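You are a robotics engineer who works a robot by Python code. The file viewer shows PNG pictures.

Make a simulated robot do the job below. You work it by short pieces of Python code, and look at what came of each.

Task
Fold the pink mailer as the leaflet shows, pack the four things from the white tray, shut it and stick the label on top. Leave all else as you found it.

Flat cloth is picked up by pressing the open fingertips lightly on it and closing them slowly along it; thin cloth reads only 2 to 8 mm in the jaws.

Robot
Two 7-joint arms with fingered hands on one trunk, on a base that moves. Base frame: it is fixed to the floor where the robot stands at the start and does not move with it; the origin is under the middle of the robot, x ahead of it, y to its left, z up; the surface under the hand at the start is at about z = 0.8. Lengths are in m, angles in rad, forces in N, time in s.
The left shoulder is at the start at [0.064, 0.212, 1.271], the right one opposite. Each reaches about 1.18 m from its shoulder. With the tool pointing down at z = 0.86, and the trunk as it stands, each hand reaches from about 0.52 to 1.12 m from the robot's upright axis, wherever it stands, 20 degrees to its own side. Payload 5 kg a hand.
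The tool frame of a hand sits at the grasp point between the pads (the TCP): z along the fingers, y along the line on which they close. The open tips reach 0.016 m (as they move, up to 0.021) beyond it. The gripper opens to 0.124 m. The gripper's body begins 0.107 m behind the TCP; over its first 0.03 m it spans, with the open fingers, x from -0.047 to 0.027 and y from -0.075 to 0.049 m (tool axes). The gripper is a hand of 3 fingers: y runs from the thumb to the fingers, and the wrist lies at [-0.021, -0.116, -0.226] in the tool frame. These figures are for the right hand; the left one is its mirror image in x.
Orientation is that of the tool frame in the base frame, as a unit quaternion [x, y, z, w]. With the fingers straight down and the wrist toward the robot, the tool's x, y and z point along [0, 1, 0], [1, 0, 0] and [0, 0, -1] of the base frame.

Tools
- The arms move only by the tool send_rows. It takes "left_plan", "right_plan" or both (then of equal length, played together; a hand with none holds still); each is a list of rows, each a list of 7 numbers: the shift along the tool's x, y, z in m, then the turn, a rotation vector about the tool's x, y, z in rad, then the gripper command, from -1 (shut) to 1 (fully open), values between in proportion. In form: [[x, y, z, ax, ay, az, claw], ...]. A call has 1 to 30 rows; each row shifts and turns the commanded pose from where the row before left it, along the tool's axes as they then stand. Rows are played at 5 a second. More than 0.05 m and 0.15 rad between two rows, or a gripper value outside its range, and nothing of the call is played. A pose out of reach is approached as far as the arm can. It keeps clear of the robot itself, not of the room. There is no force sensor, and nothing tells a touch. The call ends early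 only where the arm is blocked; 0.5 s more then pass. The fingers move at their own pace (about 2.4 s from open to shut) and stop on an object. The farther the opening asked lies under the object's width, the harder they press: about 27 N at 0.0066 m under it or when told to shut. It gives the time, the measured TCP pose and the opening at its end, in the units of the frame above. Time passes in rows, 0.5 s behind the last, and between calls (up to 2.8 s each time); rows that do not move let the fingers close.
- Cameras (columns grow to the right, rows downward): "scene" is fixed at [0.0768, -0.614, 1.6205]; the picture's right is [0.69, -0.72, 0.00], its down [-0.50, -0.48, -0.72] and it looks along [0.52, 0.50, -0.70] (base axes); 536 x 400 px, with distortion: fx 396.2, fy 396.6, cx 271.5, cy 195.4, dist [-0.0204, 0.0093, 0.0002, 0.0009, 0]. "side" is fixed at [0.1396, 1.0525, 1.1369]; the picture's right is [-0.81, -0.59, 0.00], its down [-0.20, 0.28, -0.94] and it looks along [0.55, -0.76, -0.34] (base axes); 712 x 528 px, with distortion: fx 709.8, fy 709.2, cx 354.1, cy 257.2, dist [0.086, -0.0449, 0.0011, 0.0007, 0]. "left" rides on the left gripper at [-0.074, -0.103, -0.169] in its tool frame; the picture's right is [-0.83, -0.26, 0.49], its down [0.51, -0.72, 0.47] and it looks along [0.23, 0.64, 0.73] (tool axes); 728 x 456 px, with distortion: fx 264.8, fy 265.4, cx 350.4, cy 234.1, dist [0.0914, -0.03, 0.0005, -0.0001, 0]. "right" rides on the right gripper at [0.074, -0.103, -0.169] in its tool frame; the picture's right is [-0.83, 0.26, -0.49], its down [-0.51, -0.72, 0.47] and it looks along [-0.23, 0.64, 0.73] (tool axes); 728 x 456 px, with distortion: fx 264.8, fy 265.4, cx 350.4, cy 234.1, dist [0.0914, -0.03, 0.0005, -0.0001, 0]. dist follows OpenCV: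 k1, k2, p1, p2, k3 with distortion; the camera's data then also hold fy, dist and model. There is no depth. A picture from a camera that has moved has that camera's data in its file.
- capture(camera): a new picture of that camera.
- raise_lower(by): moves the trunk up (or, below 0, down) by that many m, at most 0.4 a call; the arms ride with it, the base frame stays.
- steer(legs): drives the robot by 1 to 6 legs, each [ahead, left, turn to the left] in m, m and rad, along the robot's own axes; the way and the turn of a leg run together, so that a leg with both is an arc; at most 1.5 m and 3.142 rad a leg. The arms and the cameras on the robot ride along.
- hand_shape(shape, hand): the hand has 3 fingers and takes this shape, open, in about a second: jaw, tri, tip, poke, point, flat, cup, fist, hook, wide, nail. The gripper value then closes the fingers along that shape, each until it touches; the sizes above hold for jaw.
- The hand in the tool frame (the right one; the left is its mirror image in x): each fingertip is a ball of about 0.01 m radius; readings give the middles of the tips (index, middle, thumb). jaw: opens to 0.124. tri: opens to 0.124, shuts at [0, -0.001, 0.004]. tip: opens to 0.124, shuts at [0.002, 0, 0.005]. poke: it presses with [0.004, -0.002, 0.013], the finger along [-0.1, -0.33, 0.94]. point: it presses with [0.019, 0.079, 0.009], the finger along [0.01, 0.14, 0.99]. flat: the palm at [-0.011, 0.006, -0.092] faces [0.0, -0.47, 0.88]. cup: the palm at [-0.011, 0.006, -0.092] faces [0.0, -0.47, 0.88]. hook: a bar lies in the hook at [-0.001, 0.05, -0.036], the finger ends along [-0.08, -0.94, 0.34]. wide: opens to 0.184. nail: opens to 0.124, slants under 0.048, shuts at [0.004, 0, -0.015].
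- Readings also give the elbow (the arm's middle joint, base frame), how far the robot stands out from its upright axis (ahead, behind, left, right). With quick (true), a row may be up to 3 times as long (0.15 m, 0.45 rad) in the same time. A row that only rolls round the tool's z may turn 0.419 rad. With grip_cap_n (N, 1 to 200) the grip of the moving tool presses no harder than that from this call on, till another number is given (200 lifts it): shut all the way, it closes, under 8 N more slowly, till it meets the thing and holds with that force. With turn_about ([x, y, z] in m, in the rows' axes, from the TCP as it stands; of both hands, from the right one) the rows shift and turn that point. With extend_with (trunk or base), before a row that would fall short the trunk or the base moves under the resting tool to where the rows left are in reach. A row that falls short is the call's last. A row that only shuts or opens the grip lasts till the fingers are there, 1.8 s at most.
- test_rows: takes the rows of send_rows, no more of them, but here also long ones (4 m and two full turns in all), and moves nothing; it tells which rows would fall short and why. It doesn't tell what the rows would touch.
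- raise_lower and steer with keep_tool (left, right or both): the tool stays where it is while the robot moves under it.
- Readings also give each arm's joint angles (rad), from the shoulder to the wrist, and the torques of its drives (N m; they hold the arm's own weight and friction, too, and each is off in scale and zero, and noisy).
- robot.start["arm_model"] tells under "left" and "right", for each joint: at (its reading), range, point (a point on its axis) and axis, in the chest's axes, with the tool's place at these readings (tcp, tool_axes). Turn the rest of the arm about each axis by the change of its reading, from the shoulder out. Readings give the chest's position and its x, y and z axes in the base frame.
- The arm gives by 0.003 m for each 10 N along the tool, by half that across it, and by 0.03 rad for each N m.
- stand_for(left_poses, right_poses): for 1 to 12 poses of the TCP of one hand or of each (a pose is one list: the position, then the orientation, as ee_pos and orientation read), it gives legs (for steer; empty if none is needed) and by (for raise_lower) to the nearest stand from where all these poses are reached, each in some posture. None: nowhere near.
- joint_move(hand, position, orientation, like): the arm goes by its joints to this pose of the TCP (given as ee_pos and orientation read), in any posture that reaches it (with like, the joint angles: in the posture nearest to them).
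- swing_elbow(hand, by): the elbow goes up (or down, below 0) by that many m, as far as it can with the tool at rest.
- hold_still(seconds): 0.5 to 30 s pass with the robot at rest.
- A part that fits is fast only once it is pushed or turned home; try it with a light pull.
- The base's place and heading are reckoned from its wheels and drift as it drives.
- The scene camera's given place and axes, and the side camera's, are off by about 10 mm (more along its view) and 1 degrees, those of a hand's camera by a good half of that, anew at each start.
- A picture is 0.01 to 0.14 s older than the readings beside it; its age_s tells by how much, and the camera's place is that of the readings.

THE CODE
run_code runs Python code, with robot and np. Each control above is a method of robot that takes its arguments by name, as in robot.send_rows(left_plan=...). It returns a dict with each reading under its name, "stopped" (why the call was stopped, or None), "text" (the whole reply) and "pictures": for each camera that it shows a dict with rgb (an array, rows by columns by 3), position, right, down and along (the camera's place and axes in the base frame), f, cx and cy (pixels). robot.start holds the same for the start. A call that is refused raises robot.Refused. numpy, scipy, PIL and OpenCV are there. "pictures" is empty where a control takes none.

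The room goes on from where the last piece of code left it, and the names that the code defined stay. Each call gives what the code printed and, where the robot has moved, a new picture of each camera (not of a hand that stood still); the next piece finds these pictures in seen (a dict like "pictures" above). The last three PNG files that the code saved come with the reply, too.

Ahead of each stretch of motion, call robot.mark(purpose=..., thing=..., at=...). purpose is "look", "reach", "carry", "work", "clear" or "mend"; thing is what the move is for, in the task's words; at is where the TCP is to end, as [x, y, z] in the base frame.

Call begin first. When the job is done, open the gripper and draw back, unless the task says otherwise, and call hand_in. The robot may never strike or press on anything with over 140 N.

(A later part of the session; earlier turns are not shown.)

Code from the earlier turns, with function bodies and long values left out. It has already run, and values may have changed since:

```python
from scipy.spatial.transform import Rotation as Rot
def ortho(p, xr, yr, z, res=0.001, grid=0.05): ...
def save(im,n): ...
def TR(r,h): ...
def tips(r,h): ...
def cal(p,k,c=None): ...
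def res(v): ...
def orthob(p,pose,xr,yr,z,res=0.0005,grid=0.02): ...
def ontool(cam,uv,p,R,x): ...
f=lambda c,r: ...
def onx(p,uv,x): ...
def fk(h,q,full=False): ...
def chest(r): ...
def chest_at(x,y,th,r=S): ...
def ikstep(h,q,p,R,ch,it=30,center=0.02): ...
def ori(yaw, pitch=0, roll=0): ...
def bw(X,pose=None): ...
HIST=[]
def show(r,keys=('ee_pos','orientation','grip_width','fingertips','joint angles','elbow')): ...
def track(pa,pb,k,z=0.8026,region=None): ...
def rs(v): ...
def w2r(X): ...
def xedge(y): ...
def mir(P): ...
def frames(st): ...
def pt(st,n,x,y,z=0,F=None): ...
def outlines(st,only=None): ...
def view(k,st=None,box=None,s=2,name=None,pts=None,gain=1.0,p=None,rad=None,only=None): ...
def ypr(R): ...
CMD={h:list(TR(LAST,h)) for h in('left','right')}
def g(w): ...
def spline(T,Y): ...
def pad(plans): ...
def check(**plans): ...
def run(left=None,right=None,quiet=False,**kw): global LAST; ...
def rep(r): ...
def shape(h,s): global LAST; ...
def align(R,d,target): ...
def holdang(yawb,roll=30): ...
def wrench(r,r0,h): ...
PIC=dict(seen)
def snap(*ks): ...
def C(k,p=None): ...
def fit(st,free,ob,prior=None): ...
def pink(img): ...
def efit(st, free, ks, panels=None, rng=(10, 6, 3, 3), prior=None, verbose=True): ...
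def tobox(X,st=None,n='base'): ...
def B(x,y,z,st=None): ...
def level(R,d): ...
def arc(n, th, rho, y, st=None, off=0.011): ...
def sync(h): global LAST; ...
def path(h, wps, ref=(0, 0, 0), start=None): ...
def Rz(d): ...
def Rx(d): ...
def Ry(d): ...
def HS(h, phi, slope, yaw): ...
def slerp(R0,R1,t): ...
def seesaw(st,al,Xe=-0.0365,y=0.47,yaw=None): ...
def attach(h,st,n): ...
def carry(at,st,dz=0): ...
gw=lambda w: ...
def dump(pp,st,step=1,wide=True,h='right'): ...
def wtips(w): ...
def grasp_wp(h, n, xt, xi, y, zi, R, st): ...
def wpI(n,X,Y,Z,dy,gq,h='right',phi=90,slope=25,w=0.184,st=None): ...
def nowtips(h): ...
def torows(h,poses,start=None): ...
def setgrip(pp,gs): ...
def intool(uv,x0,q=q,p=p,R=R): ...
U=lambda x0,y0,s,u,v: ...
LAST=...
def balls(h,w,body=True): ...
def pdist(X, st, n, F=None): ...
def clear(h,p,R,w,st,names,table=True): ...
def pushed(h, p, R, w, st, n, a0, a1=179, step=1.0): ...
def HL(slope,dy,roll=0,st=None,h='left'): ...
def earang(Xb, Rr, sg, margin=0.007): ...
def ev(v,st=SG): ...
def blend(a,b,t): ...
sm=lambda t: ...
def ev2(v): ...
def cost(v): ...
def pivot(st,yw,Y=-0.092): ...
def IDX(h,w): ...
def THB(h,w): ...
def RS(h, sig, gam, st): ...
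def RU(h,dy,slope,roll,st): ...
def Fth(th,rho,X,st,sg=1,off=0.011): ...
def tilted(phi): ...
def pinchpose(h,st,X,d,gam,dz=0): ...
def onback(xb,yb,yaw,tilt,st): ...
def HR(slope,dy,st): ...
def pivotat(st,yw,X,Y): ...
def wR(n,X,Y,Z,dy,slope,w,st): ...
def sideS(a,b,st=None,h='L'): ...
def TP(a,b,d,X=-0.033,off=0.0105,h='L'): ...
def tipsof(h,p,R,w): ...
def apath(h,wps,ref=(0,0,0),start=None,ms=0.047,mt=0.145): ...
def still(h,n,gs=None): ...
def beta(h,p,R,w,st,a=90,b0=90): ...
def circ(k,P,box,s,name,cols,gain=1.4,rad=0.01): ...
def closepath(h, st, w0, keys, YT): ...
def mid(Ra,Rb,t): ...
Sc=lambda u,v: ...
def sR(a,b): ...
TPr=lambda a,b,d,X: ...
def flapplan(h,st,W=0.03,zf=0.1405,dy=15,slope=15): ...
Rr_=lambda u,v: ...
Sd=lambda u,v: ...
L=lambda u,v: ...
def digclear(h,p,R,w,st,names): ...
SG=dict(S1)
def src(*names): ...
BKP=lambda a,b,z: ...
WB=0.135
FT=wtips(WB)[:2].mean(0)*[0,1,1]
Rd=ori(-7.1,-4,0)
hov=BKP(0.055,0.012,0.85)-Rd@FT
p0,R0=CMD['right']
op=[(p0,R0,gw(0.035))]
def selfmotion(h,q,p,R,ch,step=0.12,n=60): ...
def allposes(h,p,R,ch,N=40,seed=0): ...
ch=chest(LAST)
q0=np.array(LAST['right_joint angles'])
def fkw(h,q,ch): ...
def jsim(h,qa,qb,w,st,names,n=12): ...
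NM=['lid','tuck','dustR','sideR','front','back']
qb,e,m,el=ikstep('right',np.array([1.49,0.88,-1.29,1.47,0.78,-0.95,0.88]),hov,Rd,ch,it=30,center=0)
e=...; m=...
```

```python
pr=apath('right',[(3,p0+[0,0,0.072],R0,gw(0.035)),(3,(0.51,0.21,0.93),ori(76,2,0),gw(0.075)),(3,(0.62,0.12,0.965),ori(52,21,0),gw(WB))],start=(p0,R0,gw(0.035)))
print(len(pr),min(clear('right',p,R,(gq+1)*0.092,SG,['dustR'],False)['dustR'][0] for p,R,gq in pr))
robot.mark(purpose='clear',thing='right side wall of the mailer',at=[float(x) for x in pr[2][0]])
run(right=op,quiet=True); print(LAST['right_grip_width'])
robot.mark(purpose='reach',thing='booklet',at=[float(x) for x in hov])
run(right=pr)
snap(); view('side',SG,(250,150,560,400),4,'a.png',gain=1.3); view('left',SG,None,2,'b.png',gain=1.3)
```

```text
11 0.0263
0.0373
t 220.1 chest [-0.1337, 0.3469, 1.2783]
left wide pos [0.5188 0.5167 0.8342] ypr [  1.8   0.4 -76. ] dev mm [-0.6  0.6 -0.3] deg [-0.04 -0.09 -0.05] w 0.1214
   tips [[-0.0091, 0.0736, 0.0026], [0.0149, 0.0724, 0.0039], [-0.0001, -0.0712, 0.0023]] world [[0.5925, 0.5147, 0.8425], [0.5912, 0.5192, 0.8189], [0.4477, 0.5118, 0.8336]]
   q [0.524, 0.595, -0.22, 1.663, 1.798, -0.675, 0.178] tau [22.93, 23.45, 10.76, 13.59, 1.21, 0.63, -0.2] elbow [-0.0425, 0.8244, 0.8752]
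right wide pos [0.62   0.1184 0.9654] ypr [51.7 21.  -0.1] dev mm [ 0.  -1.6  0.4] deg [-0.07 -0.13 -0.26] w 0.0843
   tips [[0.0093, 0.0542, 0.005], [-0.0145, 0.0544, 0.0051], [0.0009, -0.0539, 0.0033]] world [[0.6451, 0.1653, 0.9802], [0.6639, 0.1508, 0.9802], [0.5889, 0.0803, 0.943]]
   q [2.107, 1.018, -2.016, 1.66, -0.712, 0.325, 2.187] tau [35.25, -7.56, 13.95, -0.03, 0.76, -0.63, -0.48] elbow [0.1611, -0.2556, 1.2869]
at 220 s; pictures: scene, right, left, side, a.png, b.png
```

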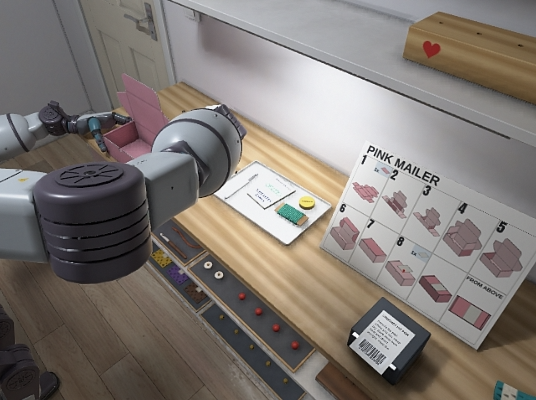

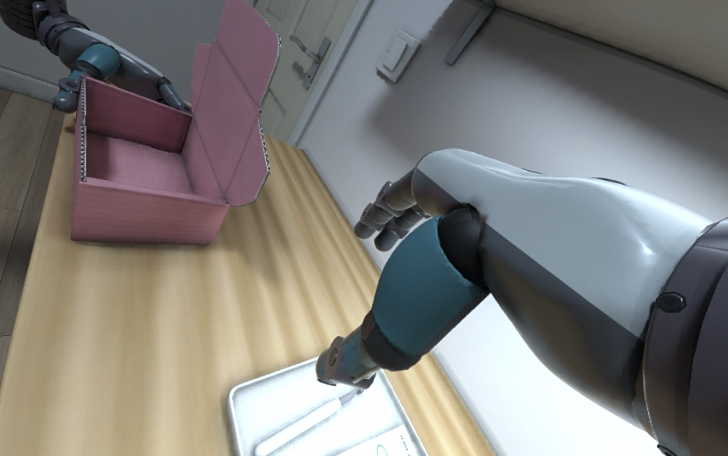

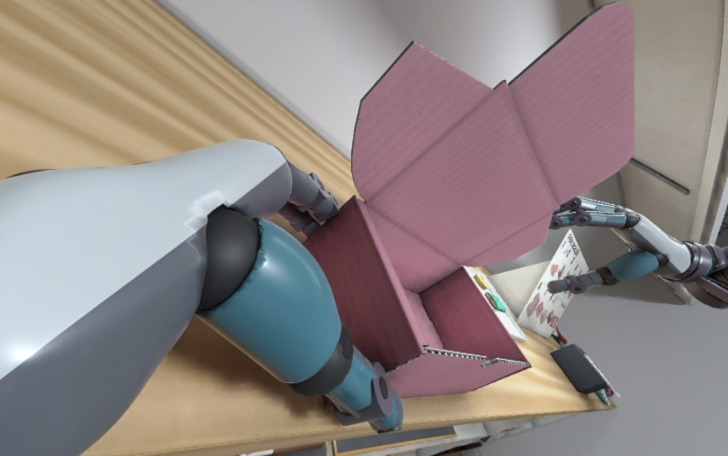

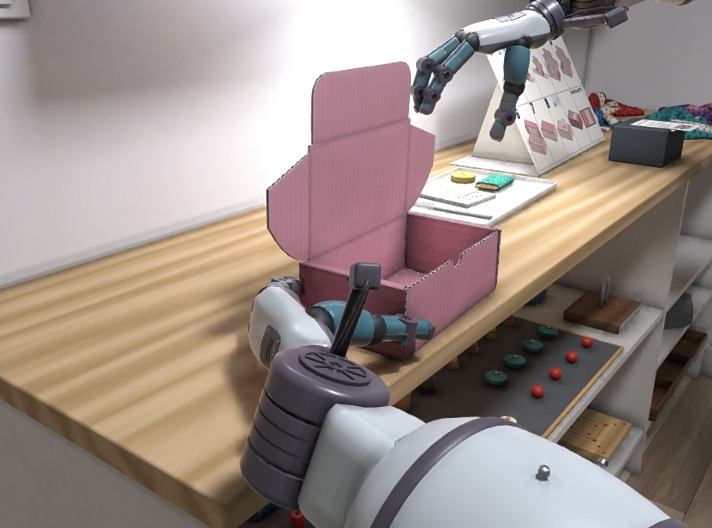

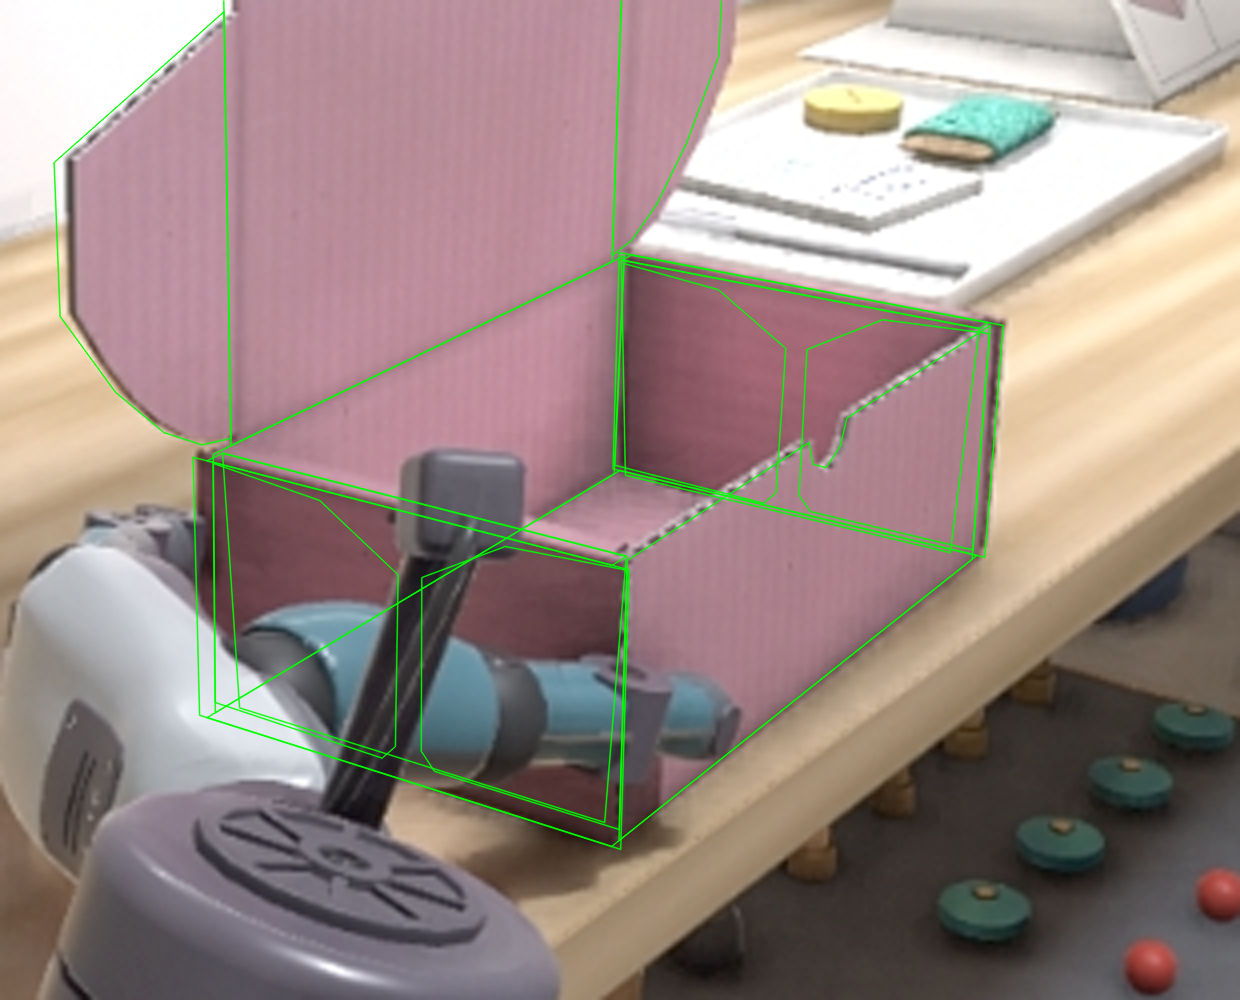

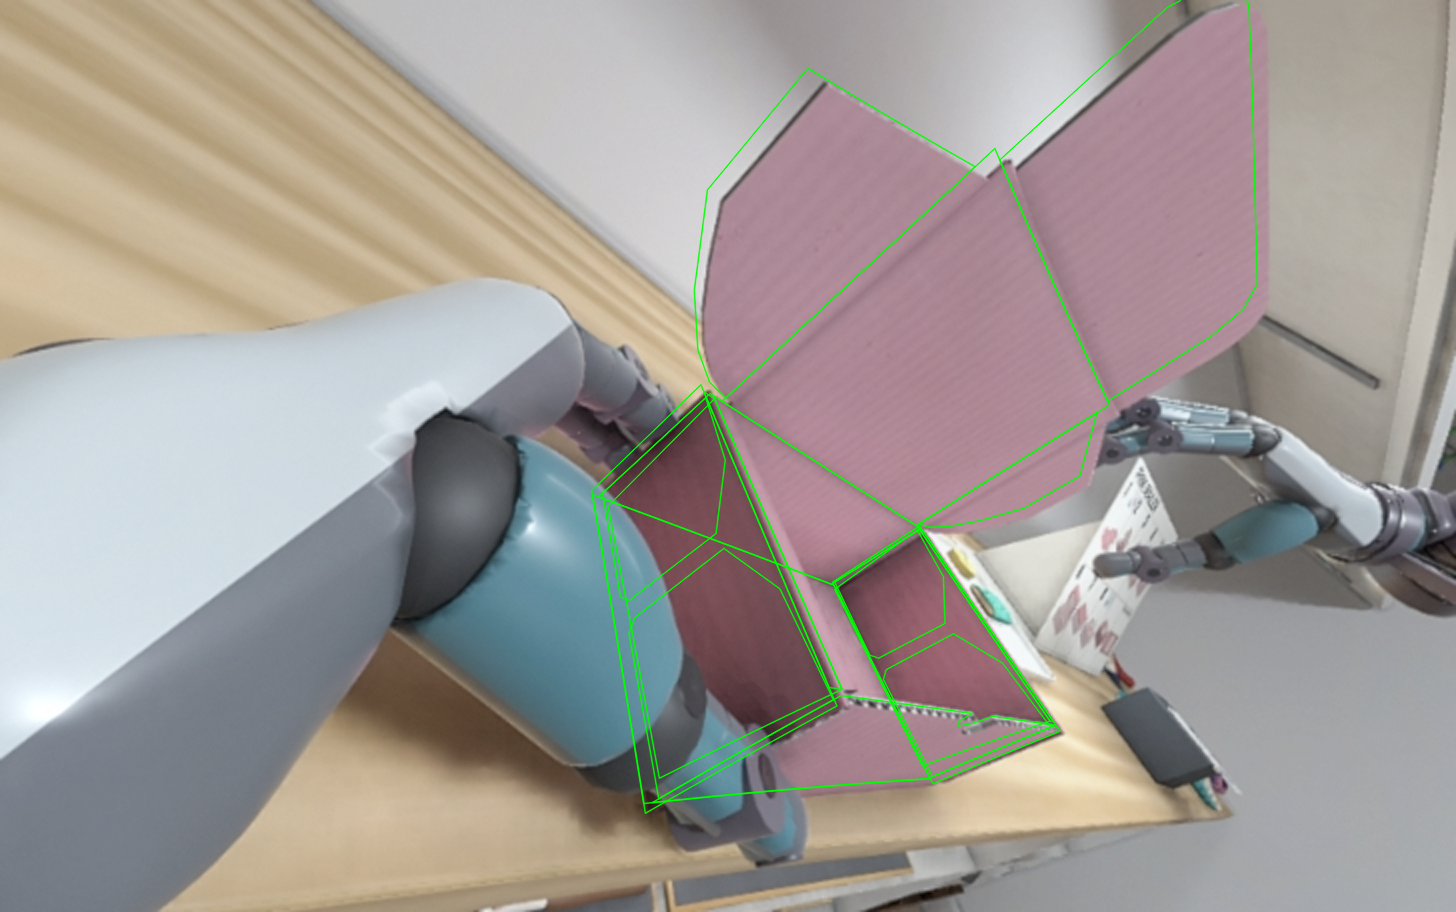

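```python
PKEEP={k:PIC[k] for k in PIC}
S9=efit(SG,['x','y','yaw','back','front','lid','tuck','dustL','dustR'],['side','left','right'],prior={'back':2,'front':2,'tuck':5,'dustL':5,'dustR':5,'lid':5})
view('right',S9,(0,0,330,280),4,'a.png',gain=1.5); view('side',S9,(250,40,560,400),3,'b.png',gain=1.3)
ch=chest(LAST); q=np.array(LAST['right_joint angles'])
qb,e,m,el=ikstep('right',np.array([1.6,0.9,-1.35,1.47,0.85,-1.0,0.88]),hov,Rd,ch,it=30,center=0); print(np.round(qb,2),e,m)
jsim('right',q,qb,0.135,S9,NM,8)
```

```text
{'x': 0.5258, 'y': 0.4155, 'yaw': 1.5121, 'back': 91.4851, 'front': 90.4901, 'lid': -0.0966, 'tuck': 1.5576, 'dustL': 1.6237, 'dustR': 2.0129} n 771 med 0.83 {'si:base': 27, 'si:front': 30, 'si:lid': 3, 'si:tuck': 45, 'si:dustL': 27, 'si:sideL': 7, 'si:dustR': 28, 'si:sideR': 32, 'si:spineR': 37, 'si:innerR': 15, 'le:base': 24, 'le:front': 28, 'le:lid': 2, 'le:tuck': 44, 'le:dustL': 28, 'le:sideL': 7, 'le:spineL': 1, 'le:dustR': 25, 'le:sideR': 30, 'le:spineR': 36, 'le:innerR': 18, 'ri:base': 52, 'ri:front': 42, 'ri:lid': 5, 'ri:tuck': 28, 'ri:dustL': 29, 'ri:sideL': 20, 'ri:spineL': 22, 'ri:innerL': 9, 'ri:dustR': 26, 'ri:sideR': 44}
[ 1.6   0.88 -1.36  1.47  0.92 -1.03  0.83] 4.955389749748018e-16 0.9788408211527537
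[0.62  0.117 0.964] [52. 21.  0.] wr [ 0.52 -0.04  1.13] el [ 0.16 -0.26  1.29] {}
[0.675 0.129 0.998] [43. 31. -1.] wr [ 0.53 -0.03  1.13] el [ 0.17 -0.25  1.27] {}
[0.724 0.117 1.018] [32. 38. -0.] wr [ 0.54 -0.02  1.13] el [ 0.18 -0.24  1.25] {}
[0.759 0.086 1.018] [20. 39.  1.] wr [ 0.55 -0.02  1.12] el [ 0.18 -0.24  1.23] {}
[0.775 0.049 0.994] [ 9. 34.  2.] wr [ 0.56 -0.01  1.12] el [ 0.19 -0.23  1.21] {}
[0.767 0.017 0.953] [-0. 25.  2.] wr [ 0.57 -0.01  1.11] el [ 0.19 -0.23  1.19] {}
[ 0.734 -0.     0.903] [-6. 12.  1.] wr [ 0.57 -0.01  1.1 ] el [ 0.19 -0.22  1.17] {}
[0.68  0.001 0.857] [-7. -4.  0.] wr [ 0.58 -0.01  1.09] el [ 0.19 -0.21  1.15] {}
at 220 s; pictures: a.png, b.png
```

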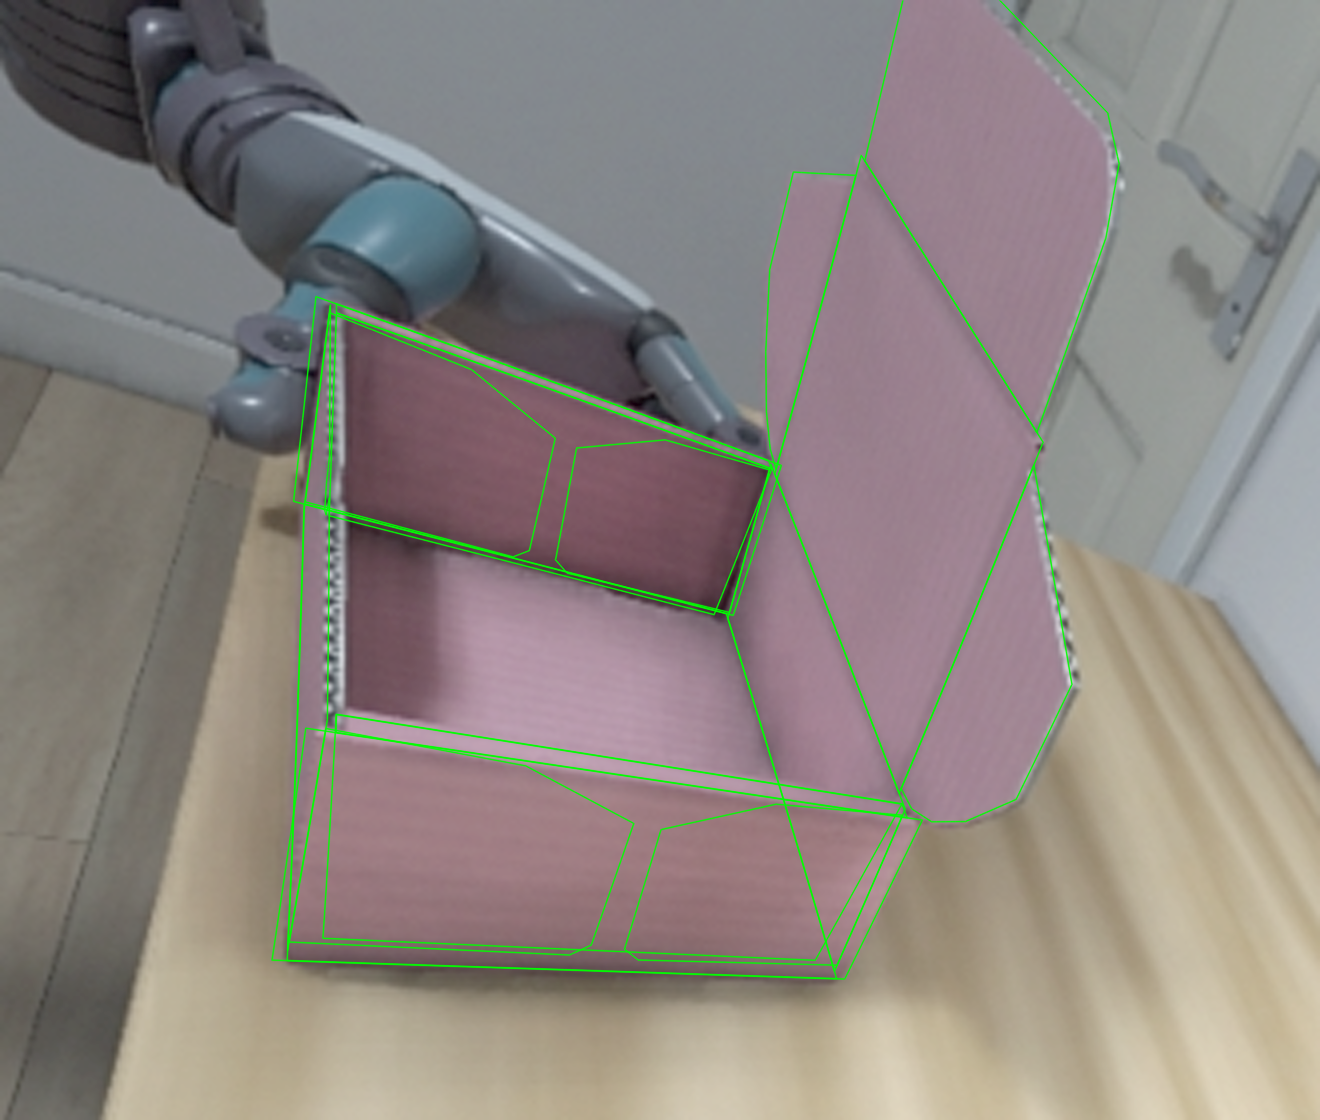

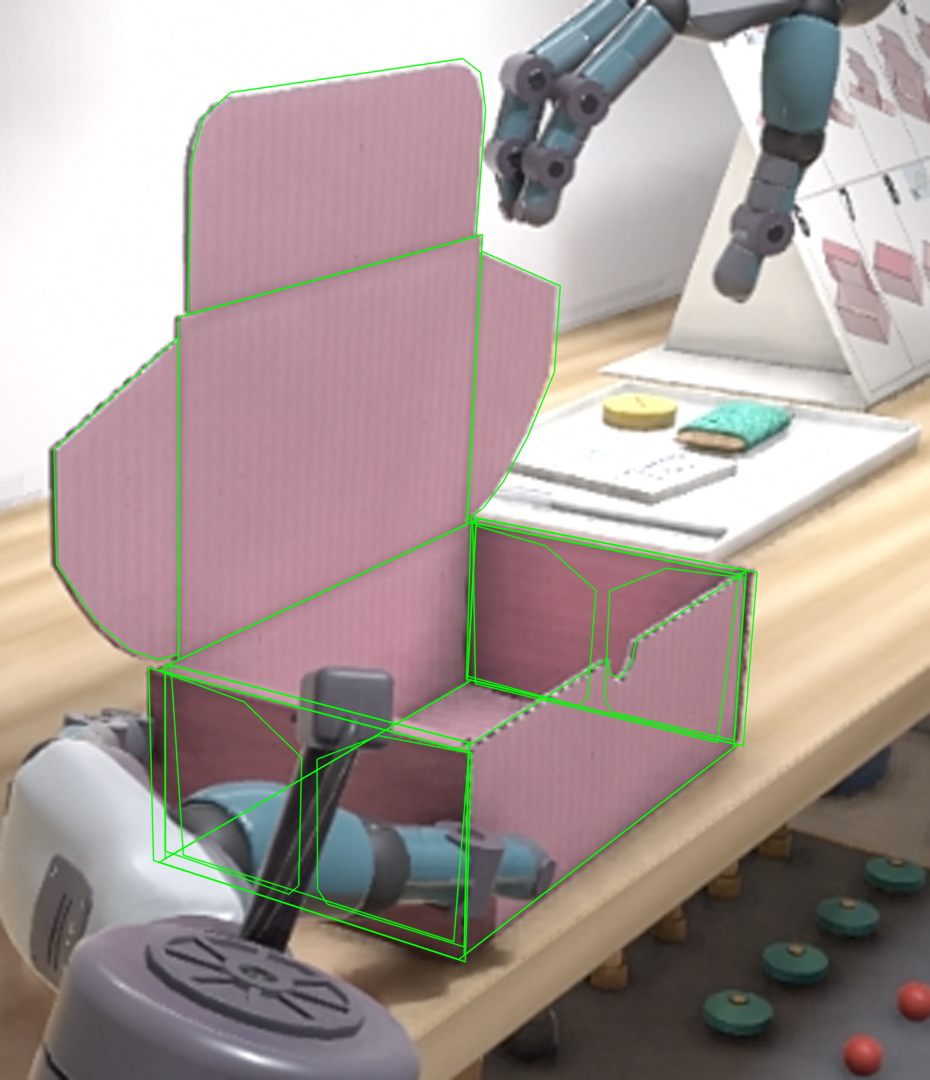

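```python
SG=dict(S9); ST=dict(S9)
def jmove(h,p,R,like):
    global LAST
    r=robot.joint_move(hand=h,position=[float(x) for x in p],orientation=[float(x) for x in Rot.from_matrix(R).as_quat()],like=[float(x) for x in like])
    LAST=r; HIST.append(r); CMD[h]=[np.array(p),R]; print(r['stopped']); rep(r); return r
robot.mark(purpose='reach',thing='booklet',at=[float(x) for x in hov])
r=jmove('right',hov,Rd,qb)
sync('right')
snap(); Q3=C('right')
save(ortho(Q3,(0.55,0.82),(-0.22,0.16),0.809,res=0.0004),'a.png'); view('right',None,None,2,'b.png')
```

```text
None
t 223.6 chest [-0.1346, 0.3461, 1.2769]
left wide pos [0.5188 0.517  0.8341] ypr [  2.    0.1 -76. ] dev mm [-0.6  0.9 -0.4] deg [ 0.02 -0.02 -0.1 ] w 0.1215
   tips [[-0.0086, 0.0741, 0.0017], [0.0161, 0.0725, 0.0043], [-0.0003, -0.0723, 0.0021]] world [[0.593, 0.516, 0.8421], [0.5913, 0.5194, 0.8175], [0.4466, 0.5123, 0.8339]]
   q [0.525, 0.597, -0.22, 1.667, 1.796, -0.675, 0.182] tau [22.66, 22.92, 10.55, 13.28, 1.19, 0.72, -0.17] elbow [-0.0396, 0.8198, 0.8725]
right wide pos [0.6801 0.0011 0.857 ] ypr [-7.1 -4.1 -0. ] dev mm [-0.5  0.5  0.2] deg [ 0.    0.14 -0.04] w 0.1366
   tips [[0.0089, 0.0757, 0.001], [-0.0161, 0.0763, 0.002], [0.0, -0.078, -0.0012]] world [[0.7561, 0.0006, 0.8505], [0.7535, -0.0243, 0.8495], [0.603, 0.0108, 0.8638]]
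   q [1.621, 0.887, -1.379, 1.466, 0.927, -1.023, 0.838] tau [40.57, 5.0, 13.33, 2.7, -0.37, 1.21, -0.41] elbow [0.192, -0.2117, 1.1557]
right offset [ 0.0003 -0.0001  0.      0.0009 -0.001   0.0009] rms 0.33
at 224 s; pictures: scene, right, side, a.png, b.png
```

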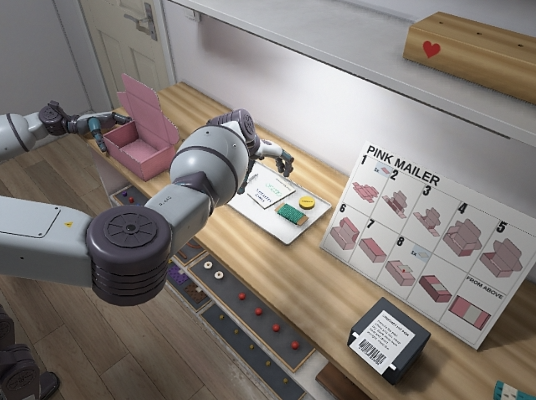

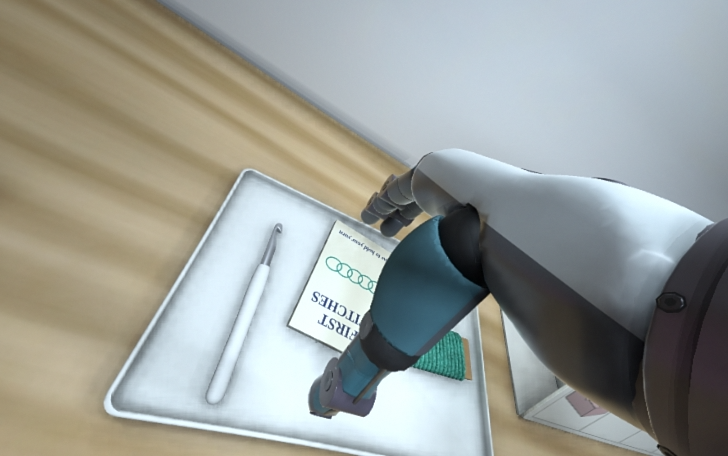

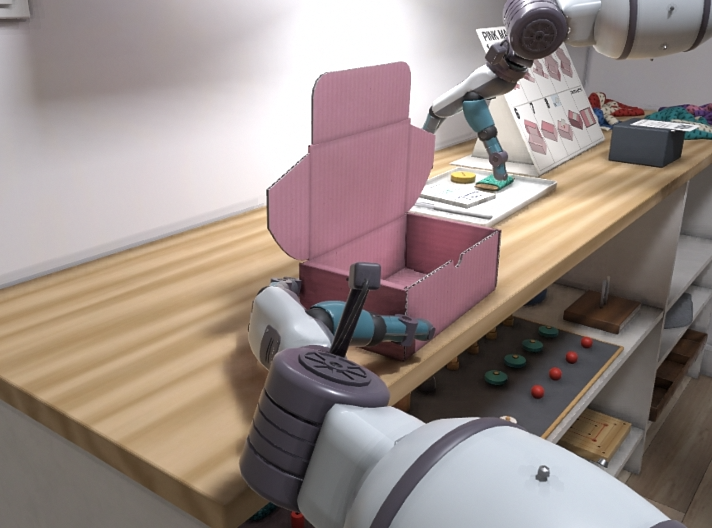

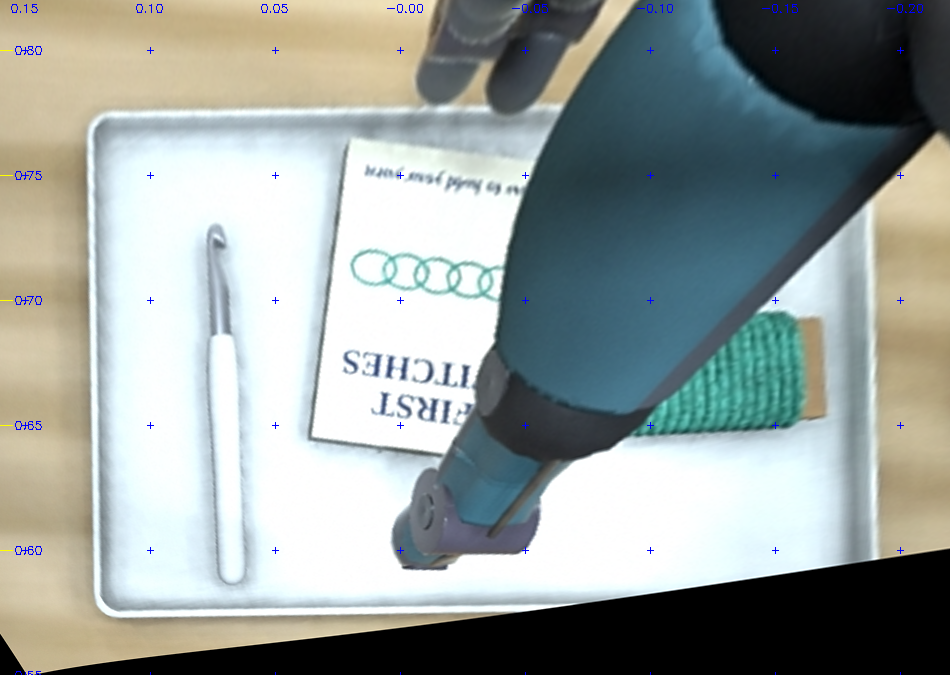

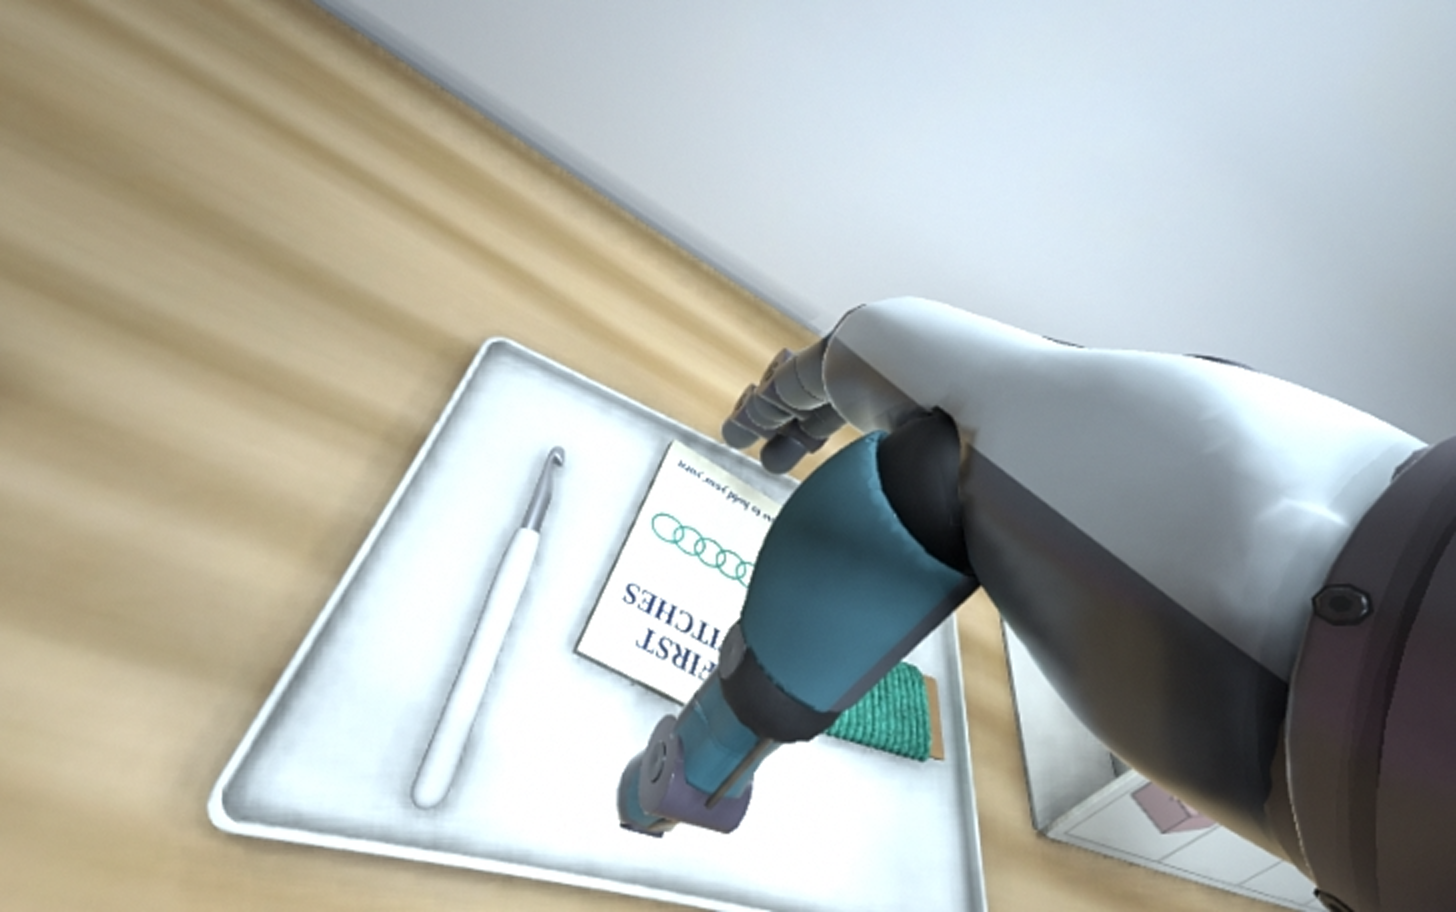

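```python
bk_c=np.array([0.700,-0.014])
pr=apath('right',[(3,BKP(0.049,0.010,0.820),Rd,None),(1,BKP(0.049,0.010,0.8155),Rd,None),(1,BKP(0.048,0.010,0.8155),Rd,None),(3,BKP(0.027,0.010,0.8155),Rd,None)],ref=FT)
robot.mark(purpose='work',thing='booklet',at=[float(x) for x in pr[-1][0]])
run(right=pr)
snap(); Q3=C('right')
save(ortho(Q3,(0.55,0.82),(-0.22,0.16),0.809,res=0.0004),'a.png'); view('right',None,(200,130,520,456),4,'b.png'); view('side',None,(400,130,580,240),6,'c.png')
```

```text
t 225.6 chest [-0.1344, 0.3477, 1.2782]
left wide pos [0.5182 0.5172 0.8343] ypr [  1.8   0.4 -76. ] dev mm [-1.2  1.1 -0.2] deg [-0.04 -0.09 -0.05] w 0.1215
   tips [[-0.0086, 0.0741, 0.0017], [0.0161, 0.0725, 0.0043], [-0.0003, -0.0723, 0.0021]] world [[0.5924, 0.5162, 0.8423], [0.5907, 0.5196, 0.8177], [0.446, 0.5124, 0.834]]
   q [0.525, 0.597, -0.222, 1.667, 1.796, -0.675, 0.182] tau [22.75, 23.88, 10.94, 14.32, 1.16, 0.9, -0.11] elbow [-0.0396, 0.8198, 0.8725]
right wide pos [0.6528 0.0015 0.8273] ypr [-7.2 -2.4 -0.2] dev mm [ 1.1 -0.6  5. ] deg [-0.35 -1.54 -0.11] w 0.1371
   tips [[0.0089, 0.0757, 0.001], [-0.0161, 0.0803, 0.0015], [0.0, -0.078, -0.0012]] world [[0.7289, 0.0008, 0.8231], [0.7303, -0.0246, 0.8224], [0.5755, 0.0113, 0.8318]]
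   q [1.553, 0.925, -1.374, 1.545, 0.834, -0.988, 0.916] tau [28.15, 4.53, 8.21, 4.05, 0.83, -0.31, -0.35] elbow [0.1718, -0.2261, 1.14]
at 226 s; pictures: scene, right, side, a.png, b.png, c.png
```

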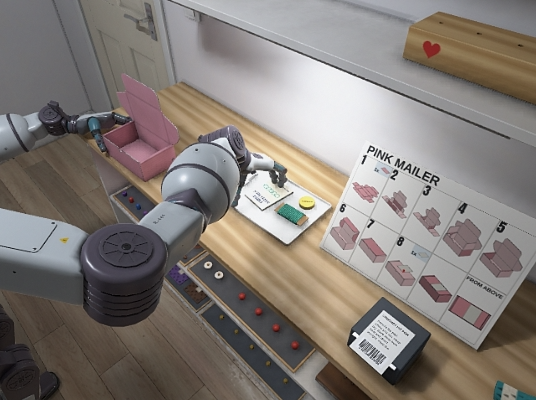

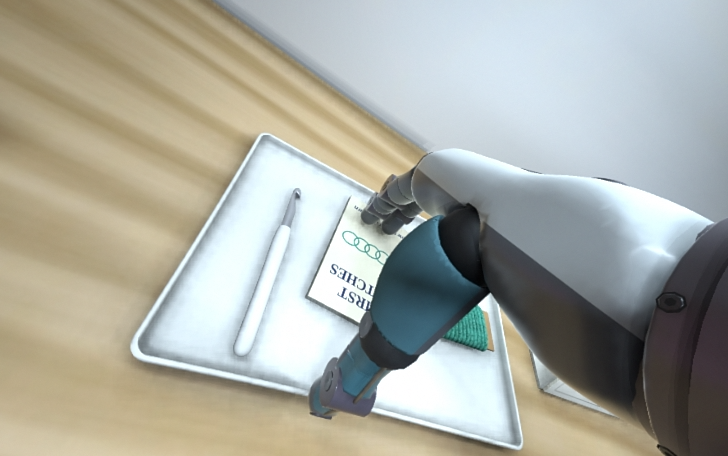

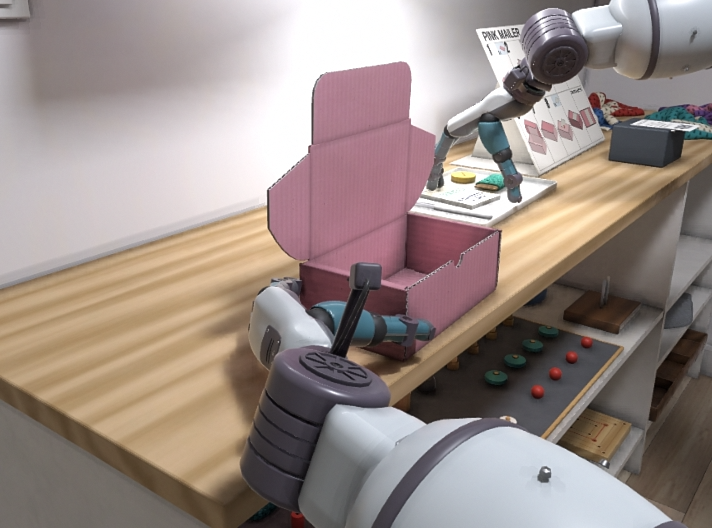

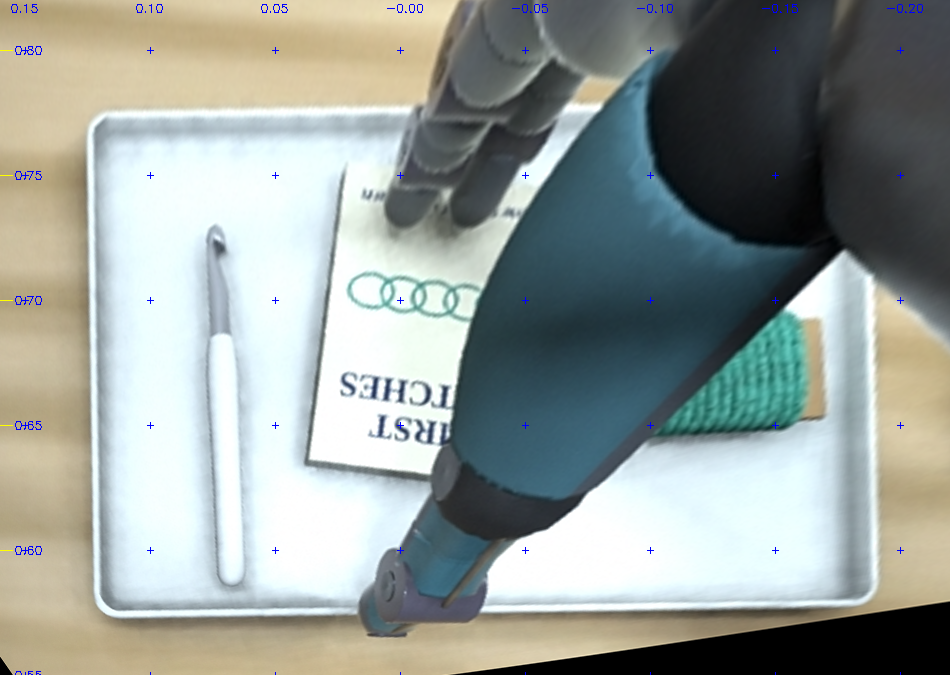

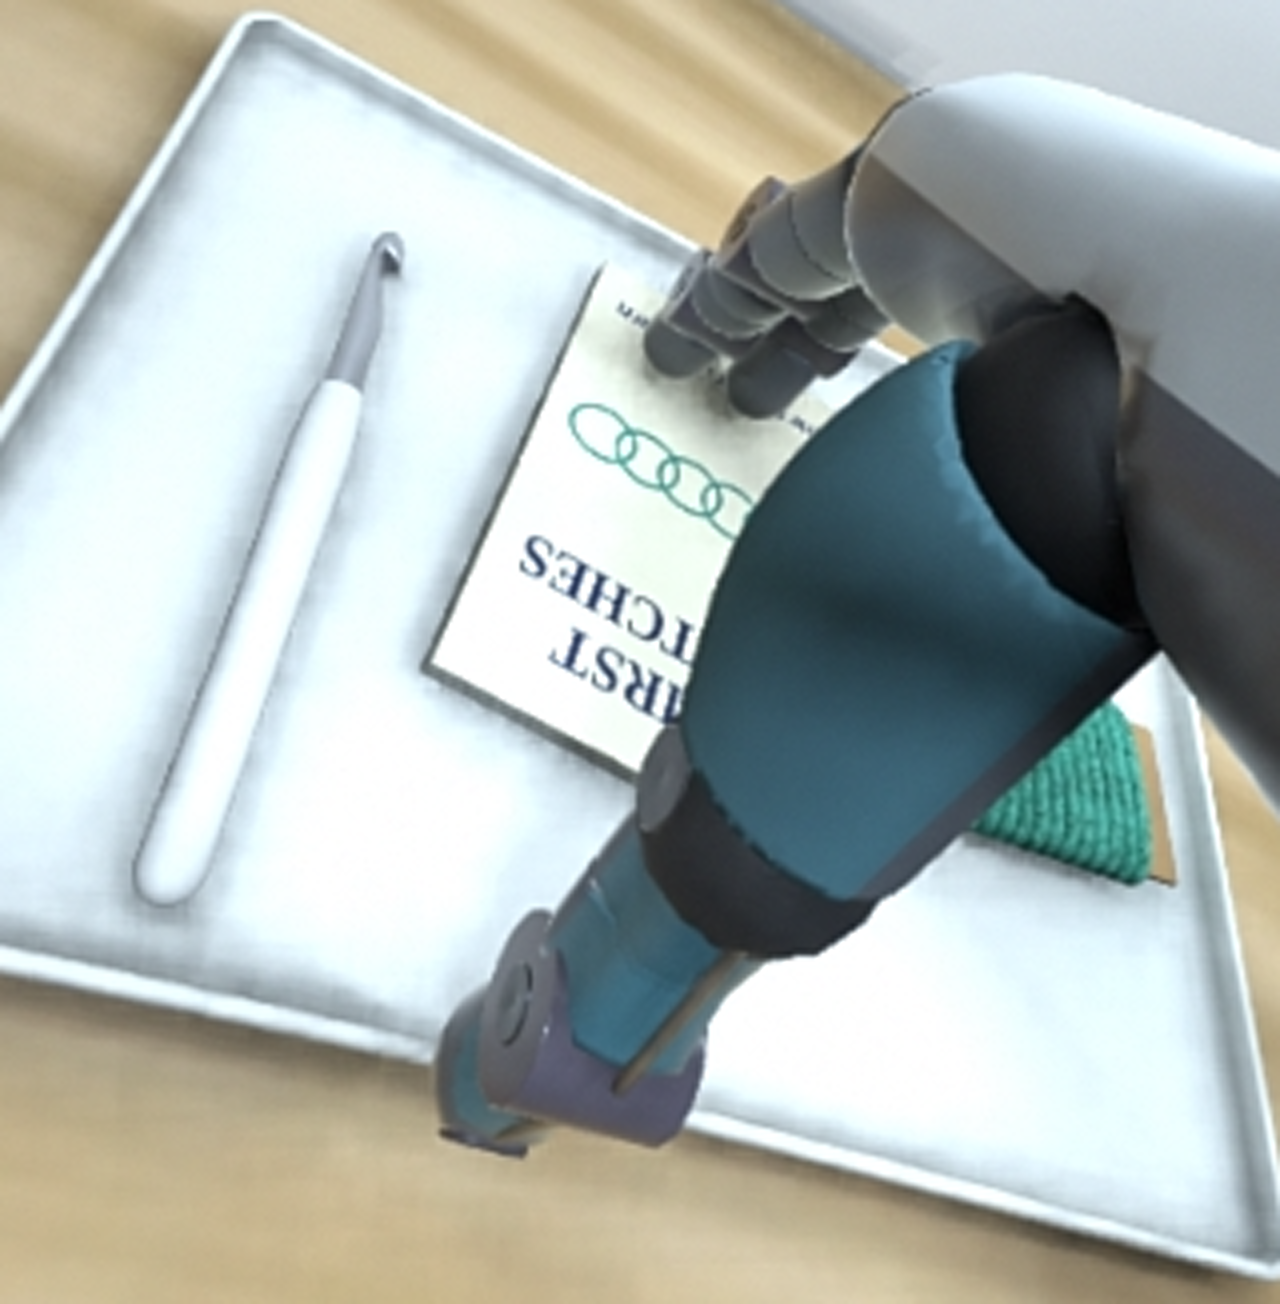

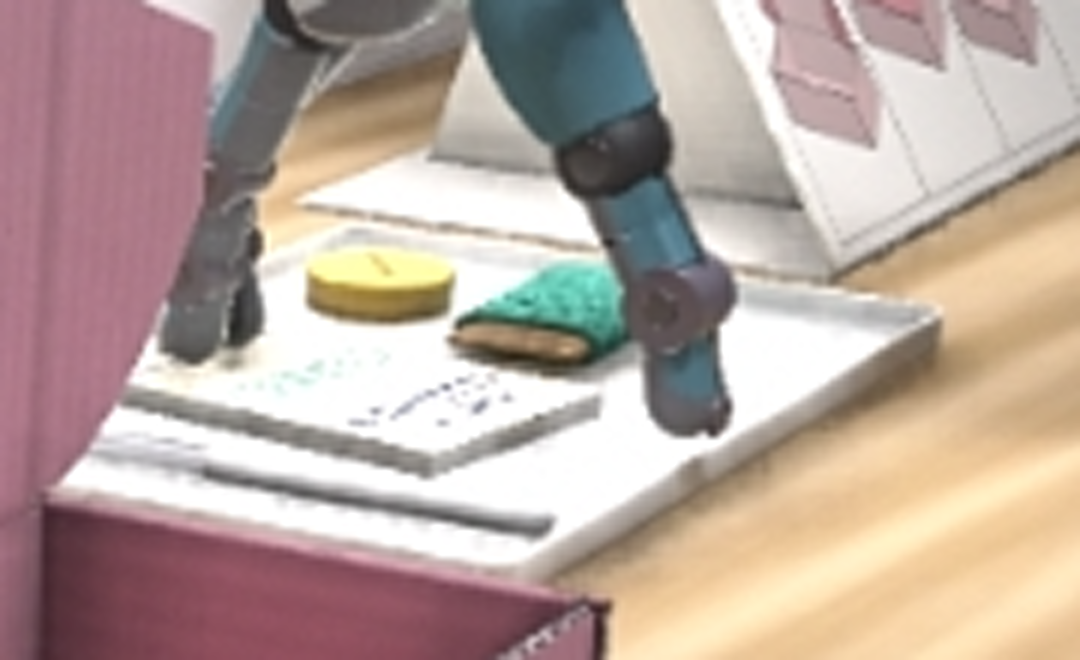

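```python
# far-left corner (0.7545,0.0215), near-left (0.6355,0.036)
bk_a=np.arctan2(0.0215-0.036,0.7545-0.6355); ea=np.array([np.cos(bk_a),np.sin(bk_a),0]); eb=np.array([-ea[1],ea[0],0])
bk_c=(np.array([0.695,0.02875,0])-0.0425*eb)[:2]; print(bk_c,np.degrees(bk_a))
W2_=0.128; FT2=wtips(W2_)[:2].mean(0)*[0,1,1]; Rg=ori(np.degrees(bk_a),0.8,0)
pr=apath('right',[(2,BKP(0.041,0.010,0.829),ori(-7,-3,0),gw(W2_)),(2,BKP(0.071,0.010,0.829),ori(-7,0,0),None),(3,BKP(0.0725,0.010,0.8145),Rg,None)],ref=FT2)
p,R,_=pr[-1]; print(np.round(p+wtips(W2_)@R.T,4))
robot.mark(purpose='reach',thing='booklet',at=[float(x) for x in p])
run(right=pr)
snap(); Q3=C('right')
save(ortho(Q3,(0.55,0.82),(-0.22,0.16),0.811,res=0.0004),'a.png'); view('right',None,(200,130,520,456),4,'b.png'); view('side',None,(400,130,580,240),6,'c.png')
```

```text
[ 0.68985945 -0.01343797] -6.947171768959704
[[ 0.7632 -0.0033  0.8148]
 [ 0.7621 -0.0277  0.8142]
 [ 0.6161  0.0056  0.8147]]
t 227.3 chest [-0.1334, 0.3485, 1.2765]
left wide pos [0.5188 0.517  0.8344] ypr [  2.2  -0.1 -75.9] dev mm [-0.6  0.9 -0.1] deg [ 0.07  0.03 -0.04] w 0.1277
   tips [[-0.009, 0.0745, 0.0017], [0.0149, 0.0718, 0.0053], [0.0009, -0.0723, 0.0013]] world [[0.5934, 0.5159, 0.8427], [0.5906, 0.5182, 0.8186], [0.4466, 0.5133, 0.8332]]
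   q [0.527, 0.599, -0.222, 1.667, 1.796, -0.675, 0.185] tau [22.66, 23.15, 10.99, 13.78, 1.14, 0.78, -0.22] elbow [-0.0392, 0.8221, 0.874]
right wide pos [ 0.6904 -0.0029  0.8169] ypr [-7.1  0.7 -0. ] dev mm [0.5 0.5 0.1] deg [-0.03  0.07 -0.19] w 0.129
   tips [[0.0092, 0.0732, 0.0029], [-0.0162, 0.0744, 0.0031], [0.0, -0.0753, 0.0014]] world [[0.7642, -0.0029, 0.8149], [0.7622, -0.0282, 0.8148], [0.6157, 0.0064, 0.8145]]
   q [1.536, 0.876, -1.351, 1.449, 0.791, -0.923, 0.895] tau [37.59, 6.75, 13.02, 4.69, -0.27, 1.42, -0.47] elbow [0.1854, -0.2128, 1.1268]
at 227 s; pictures: scene, right, left, side, a.png, b.png, c.png
```

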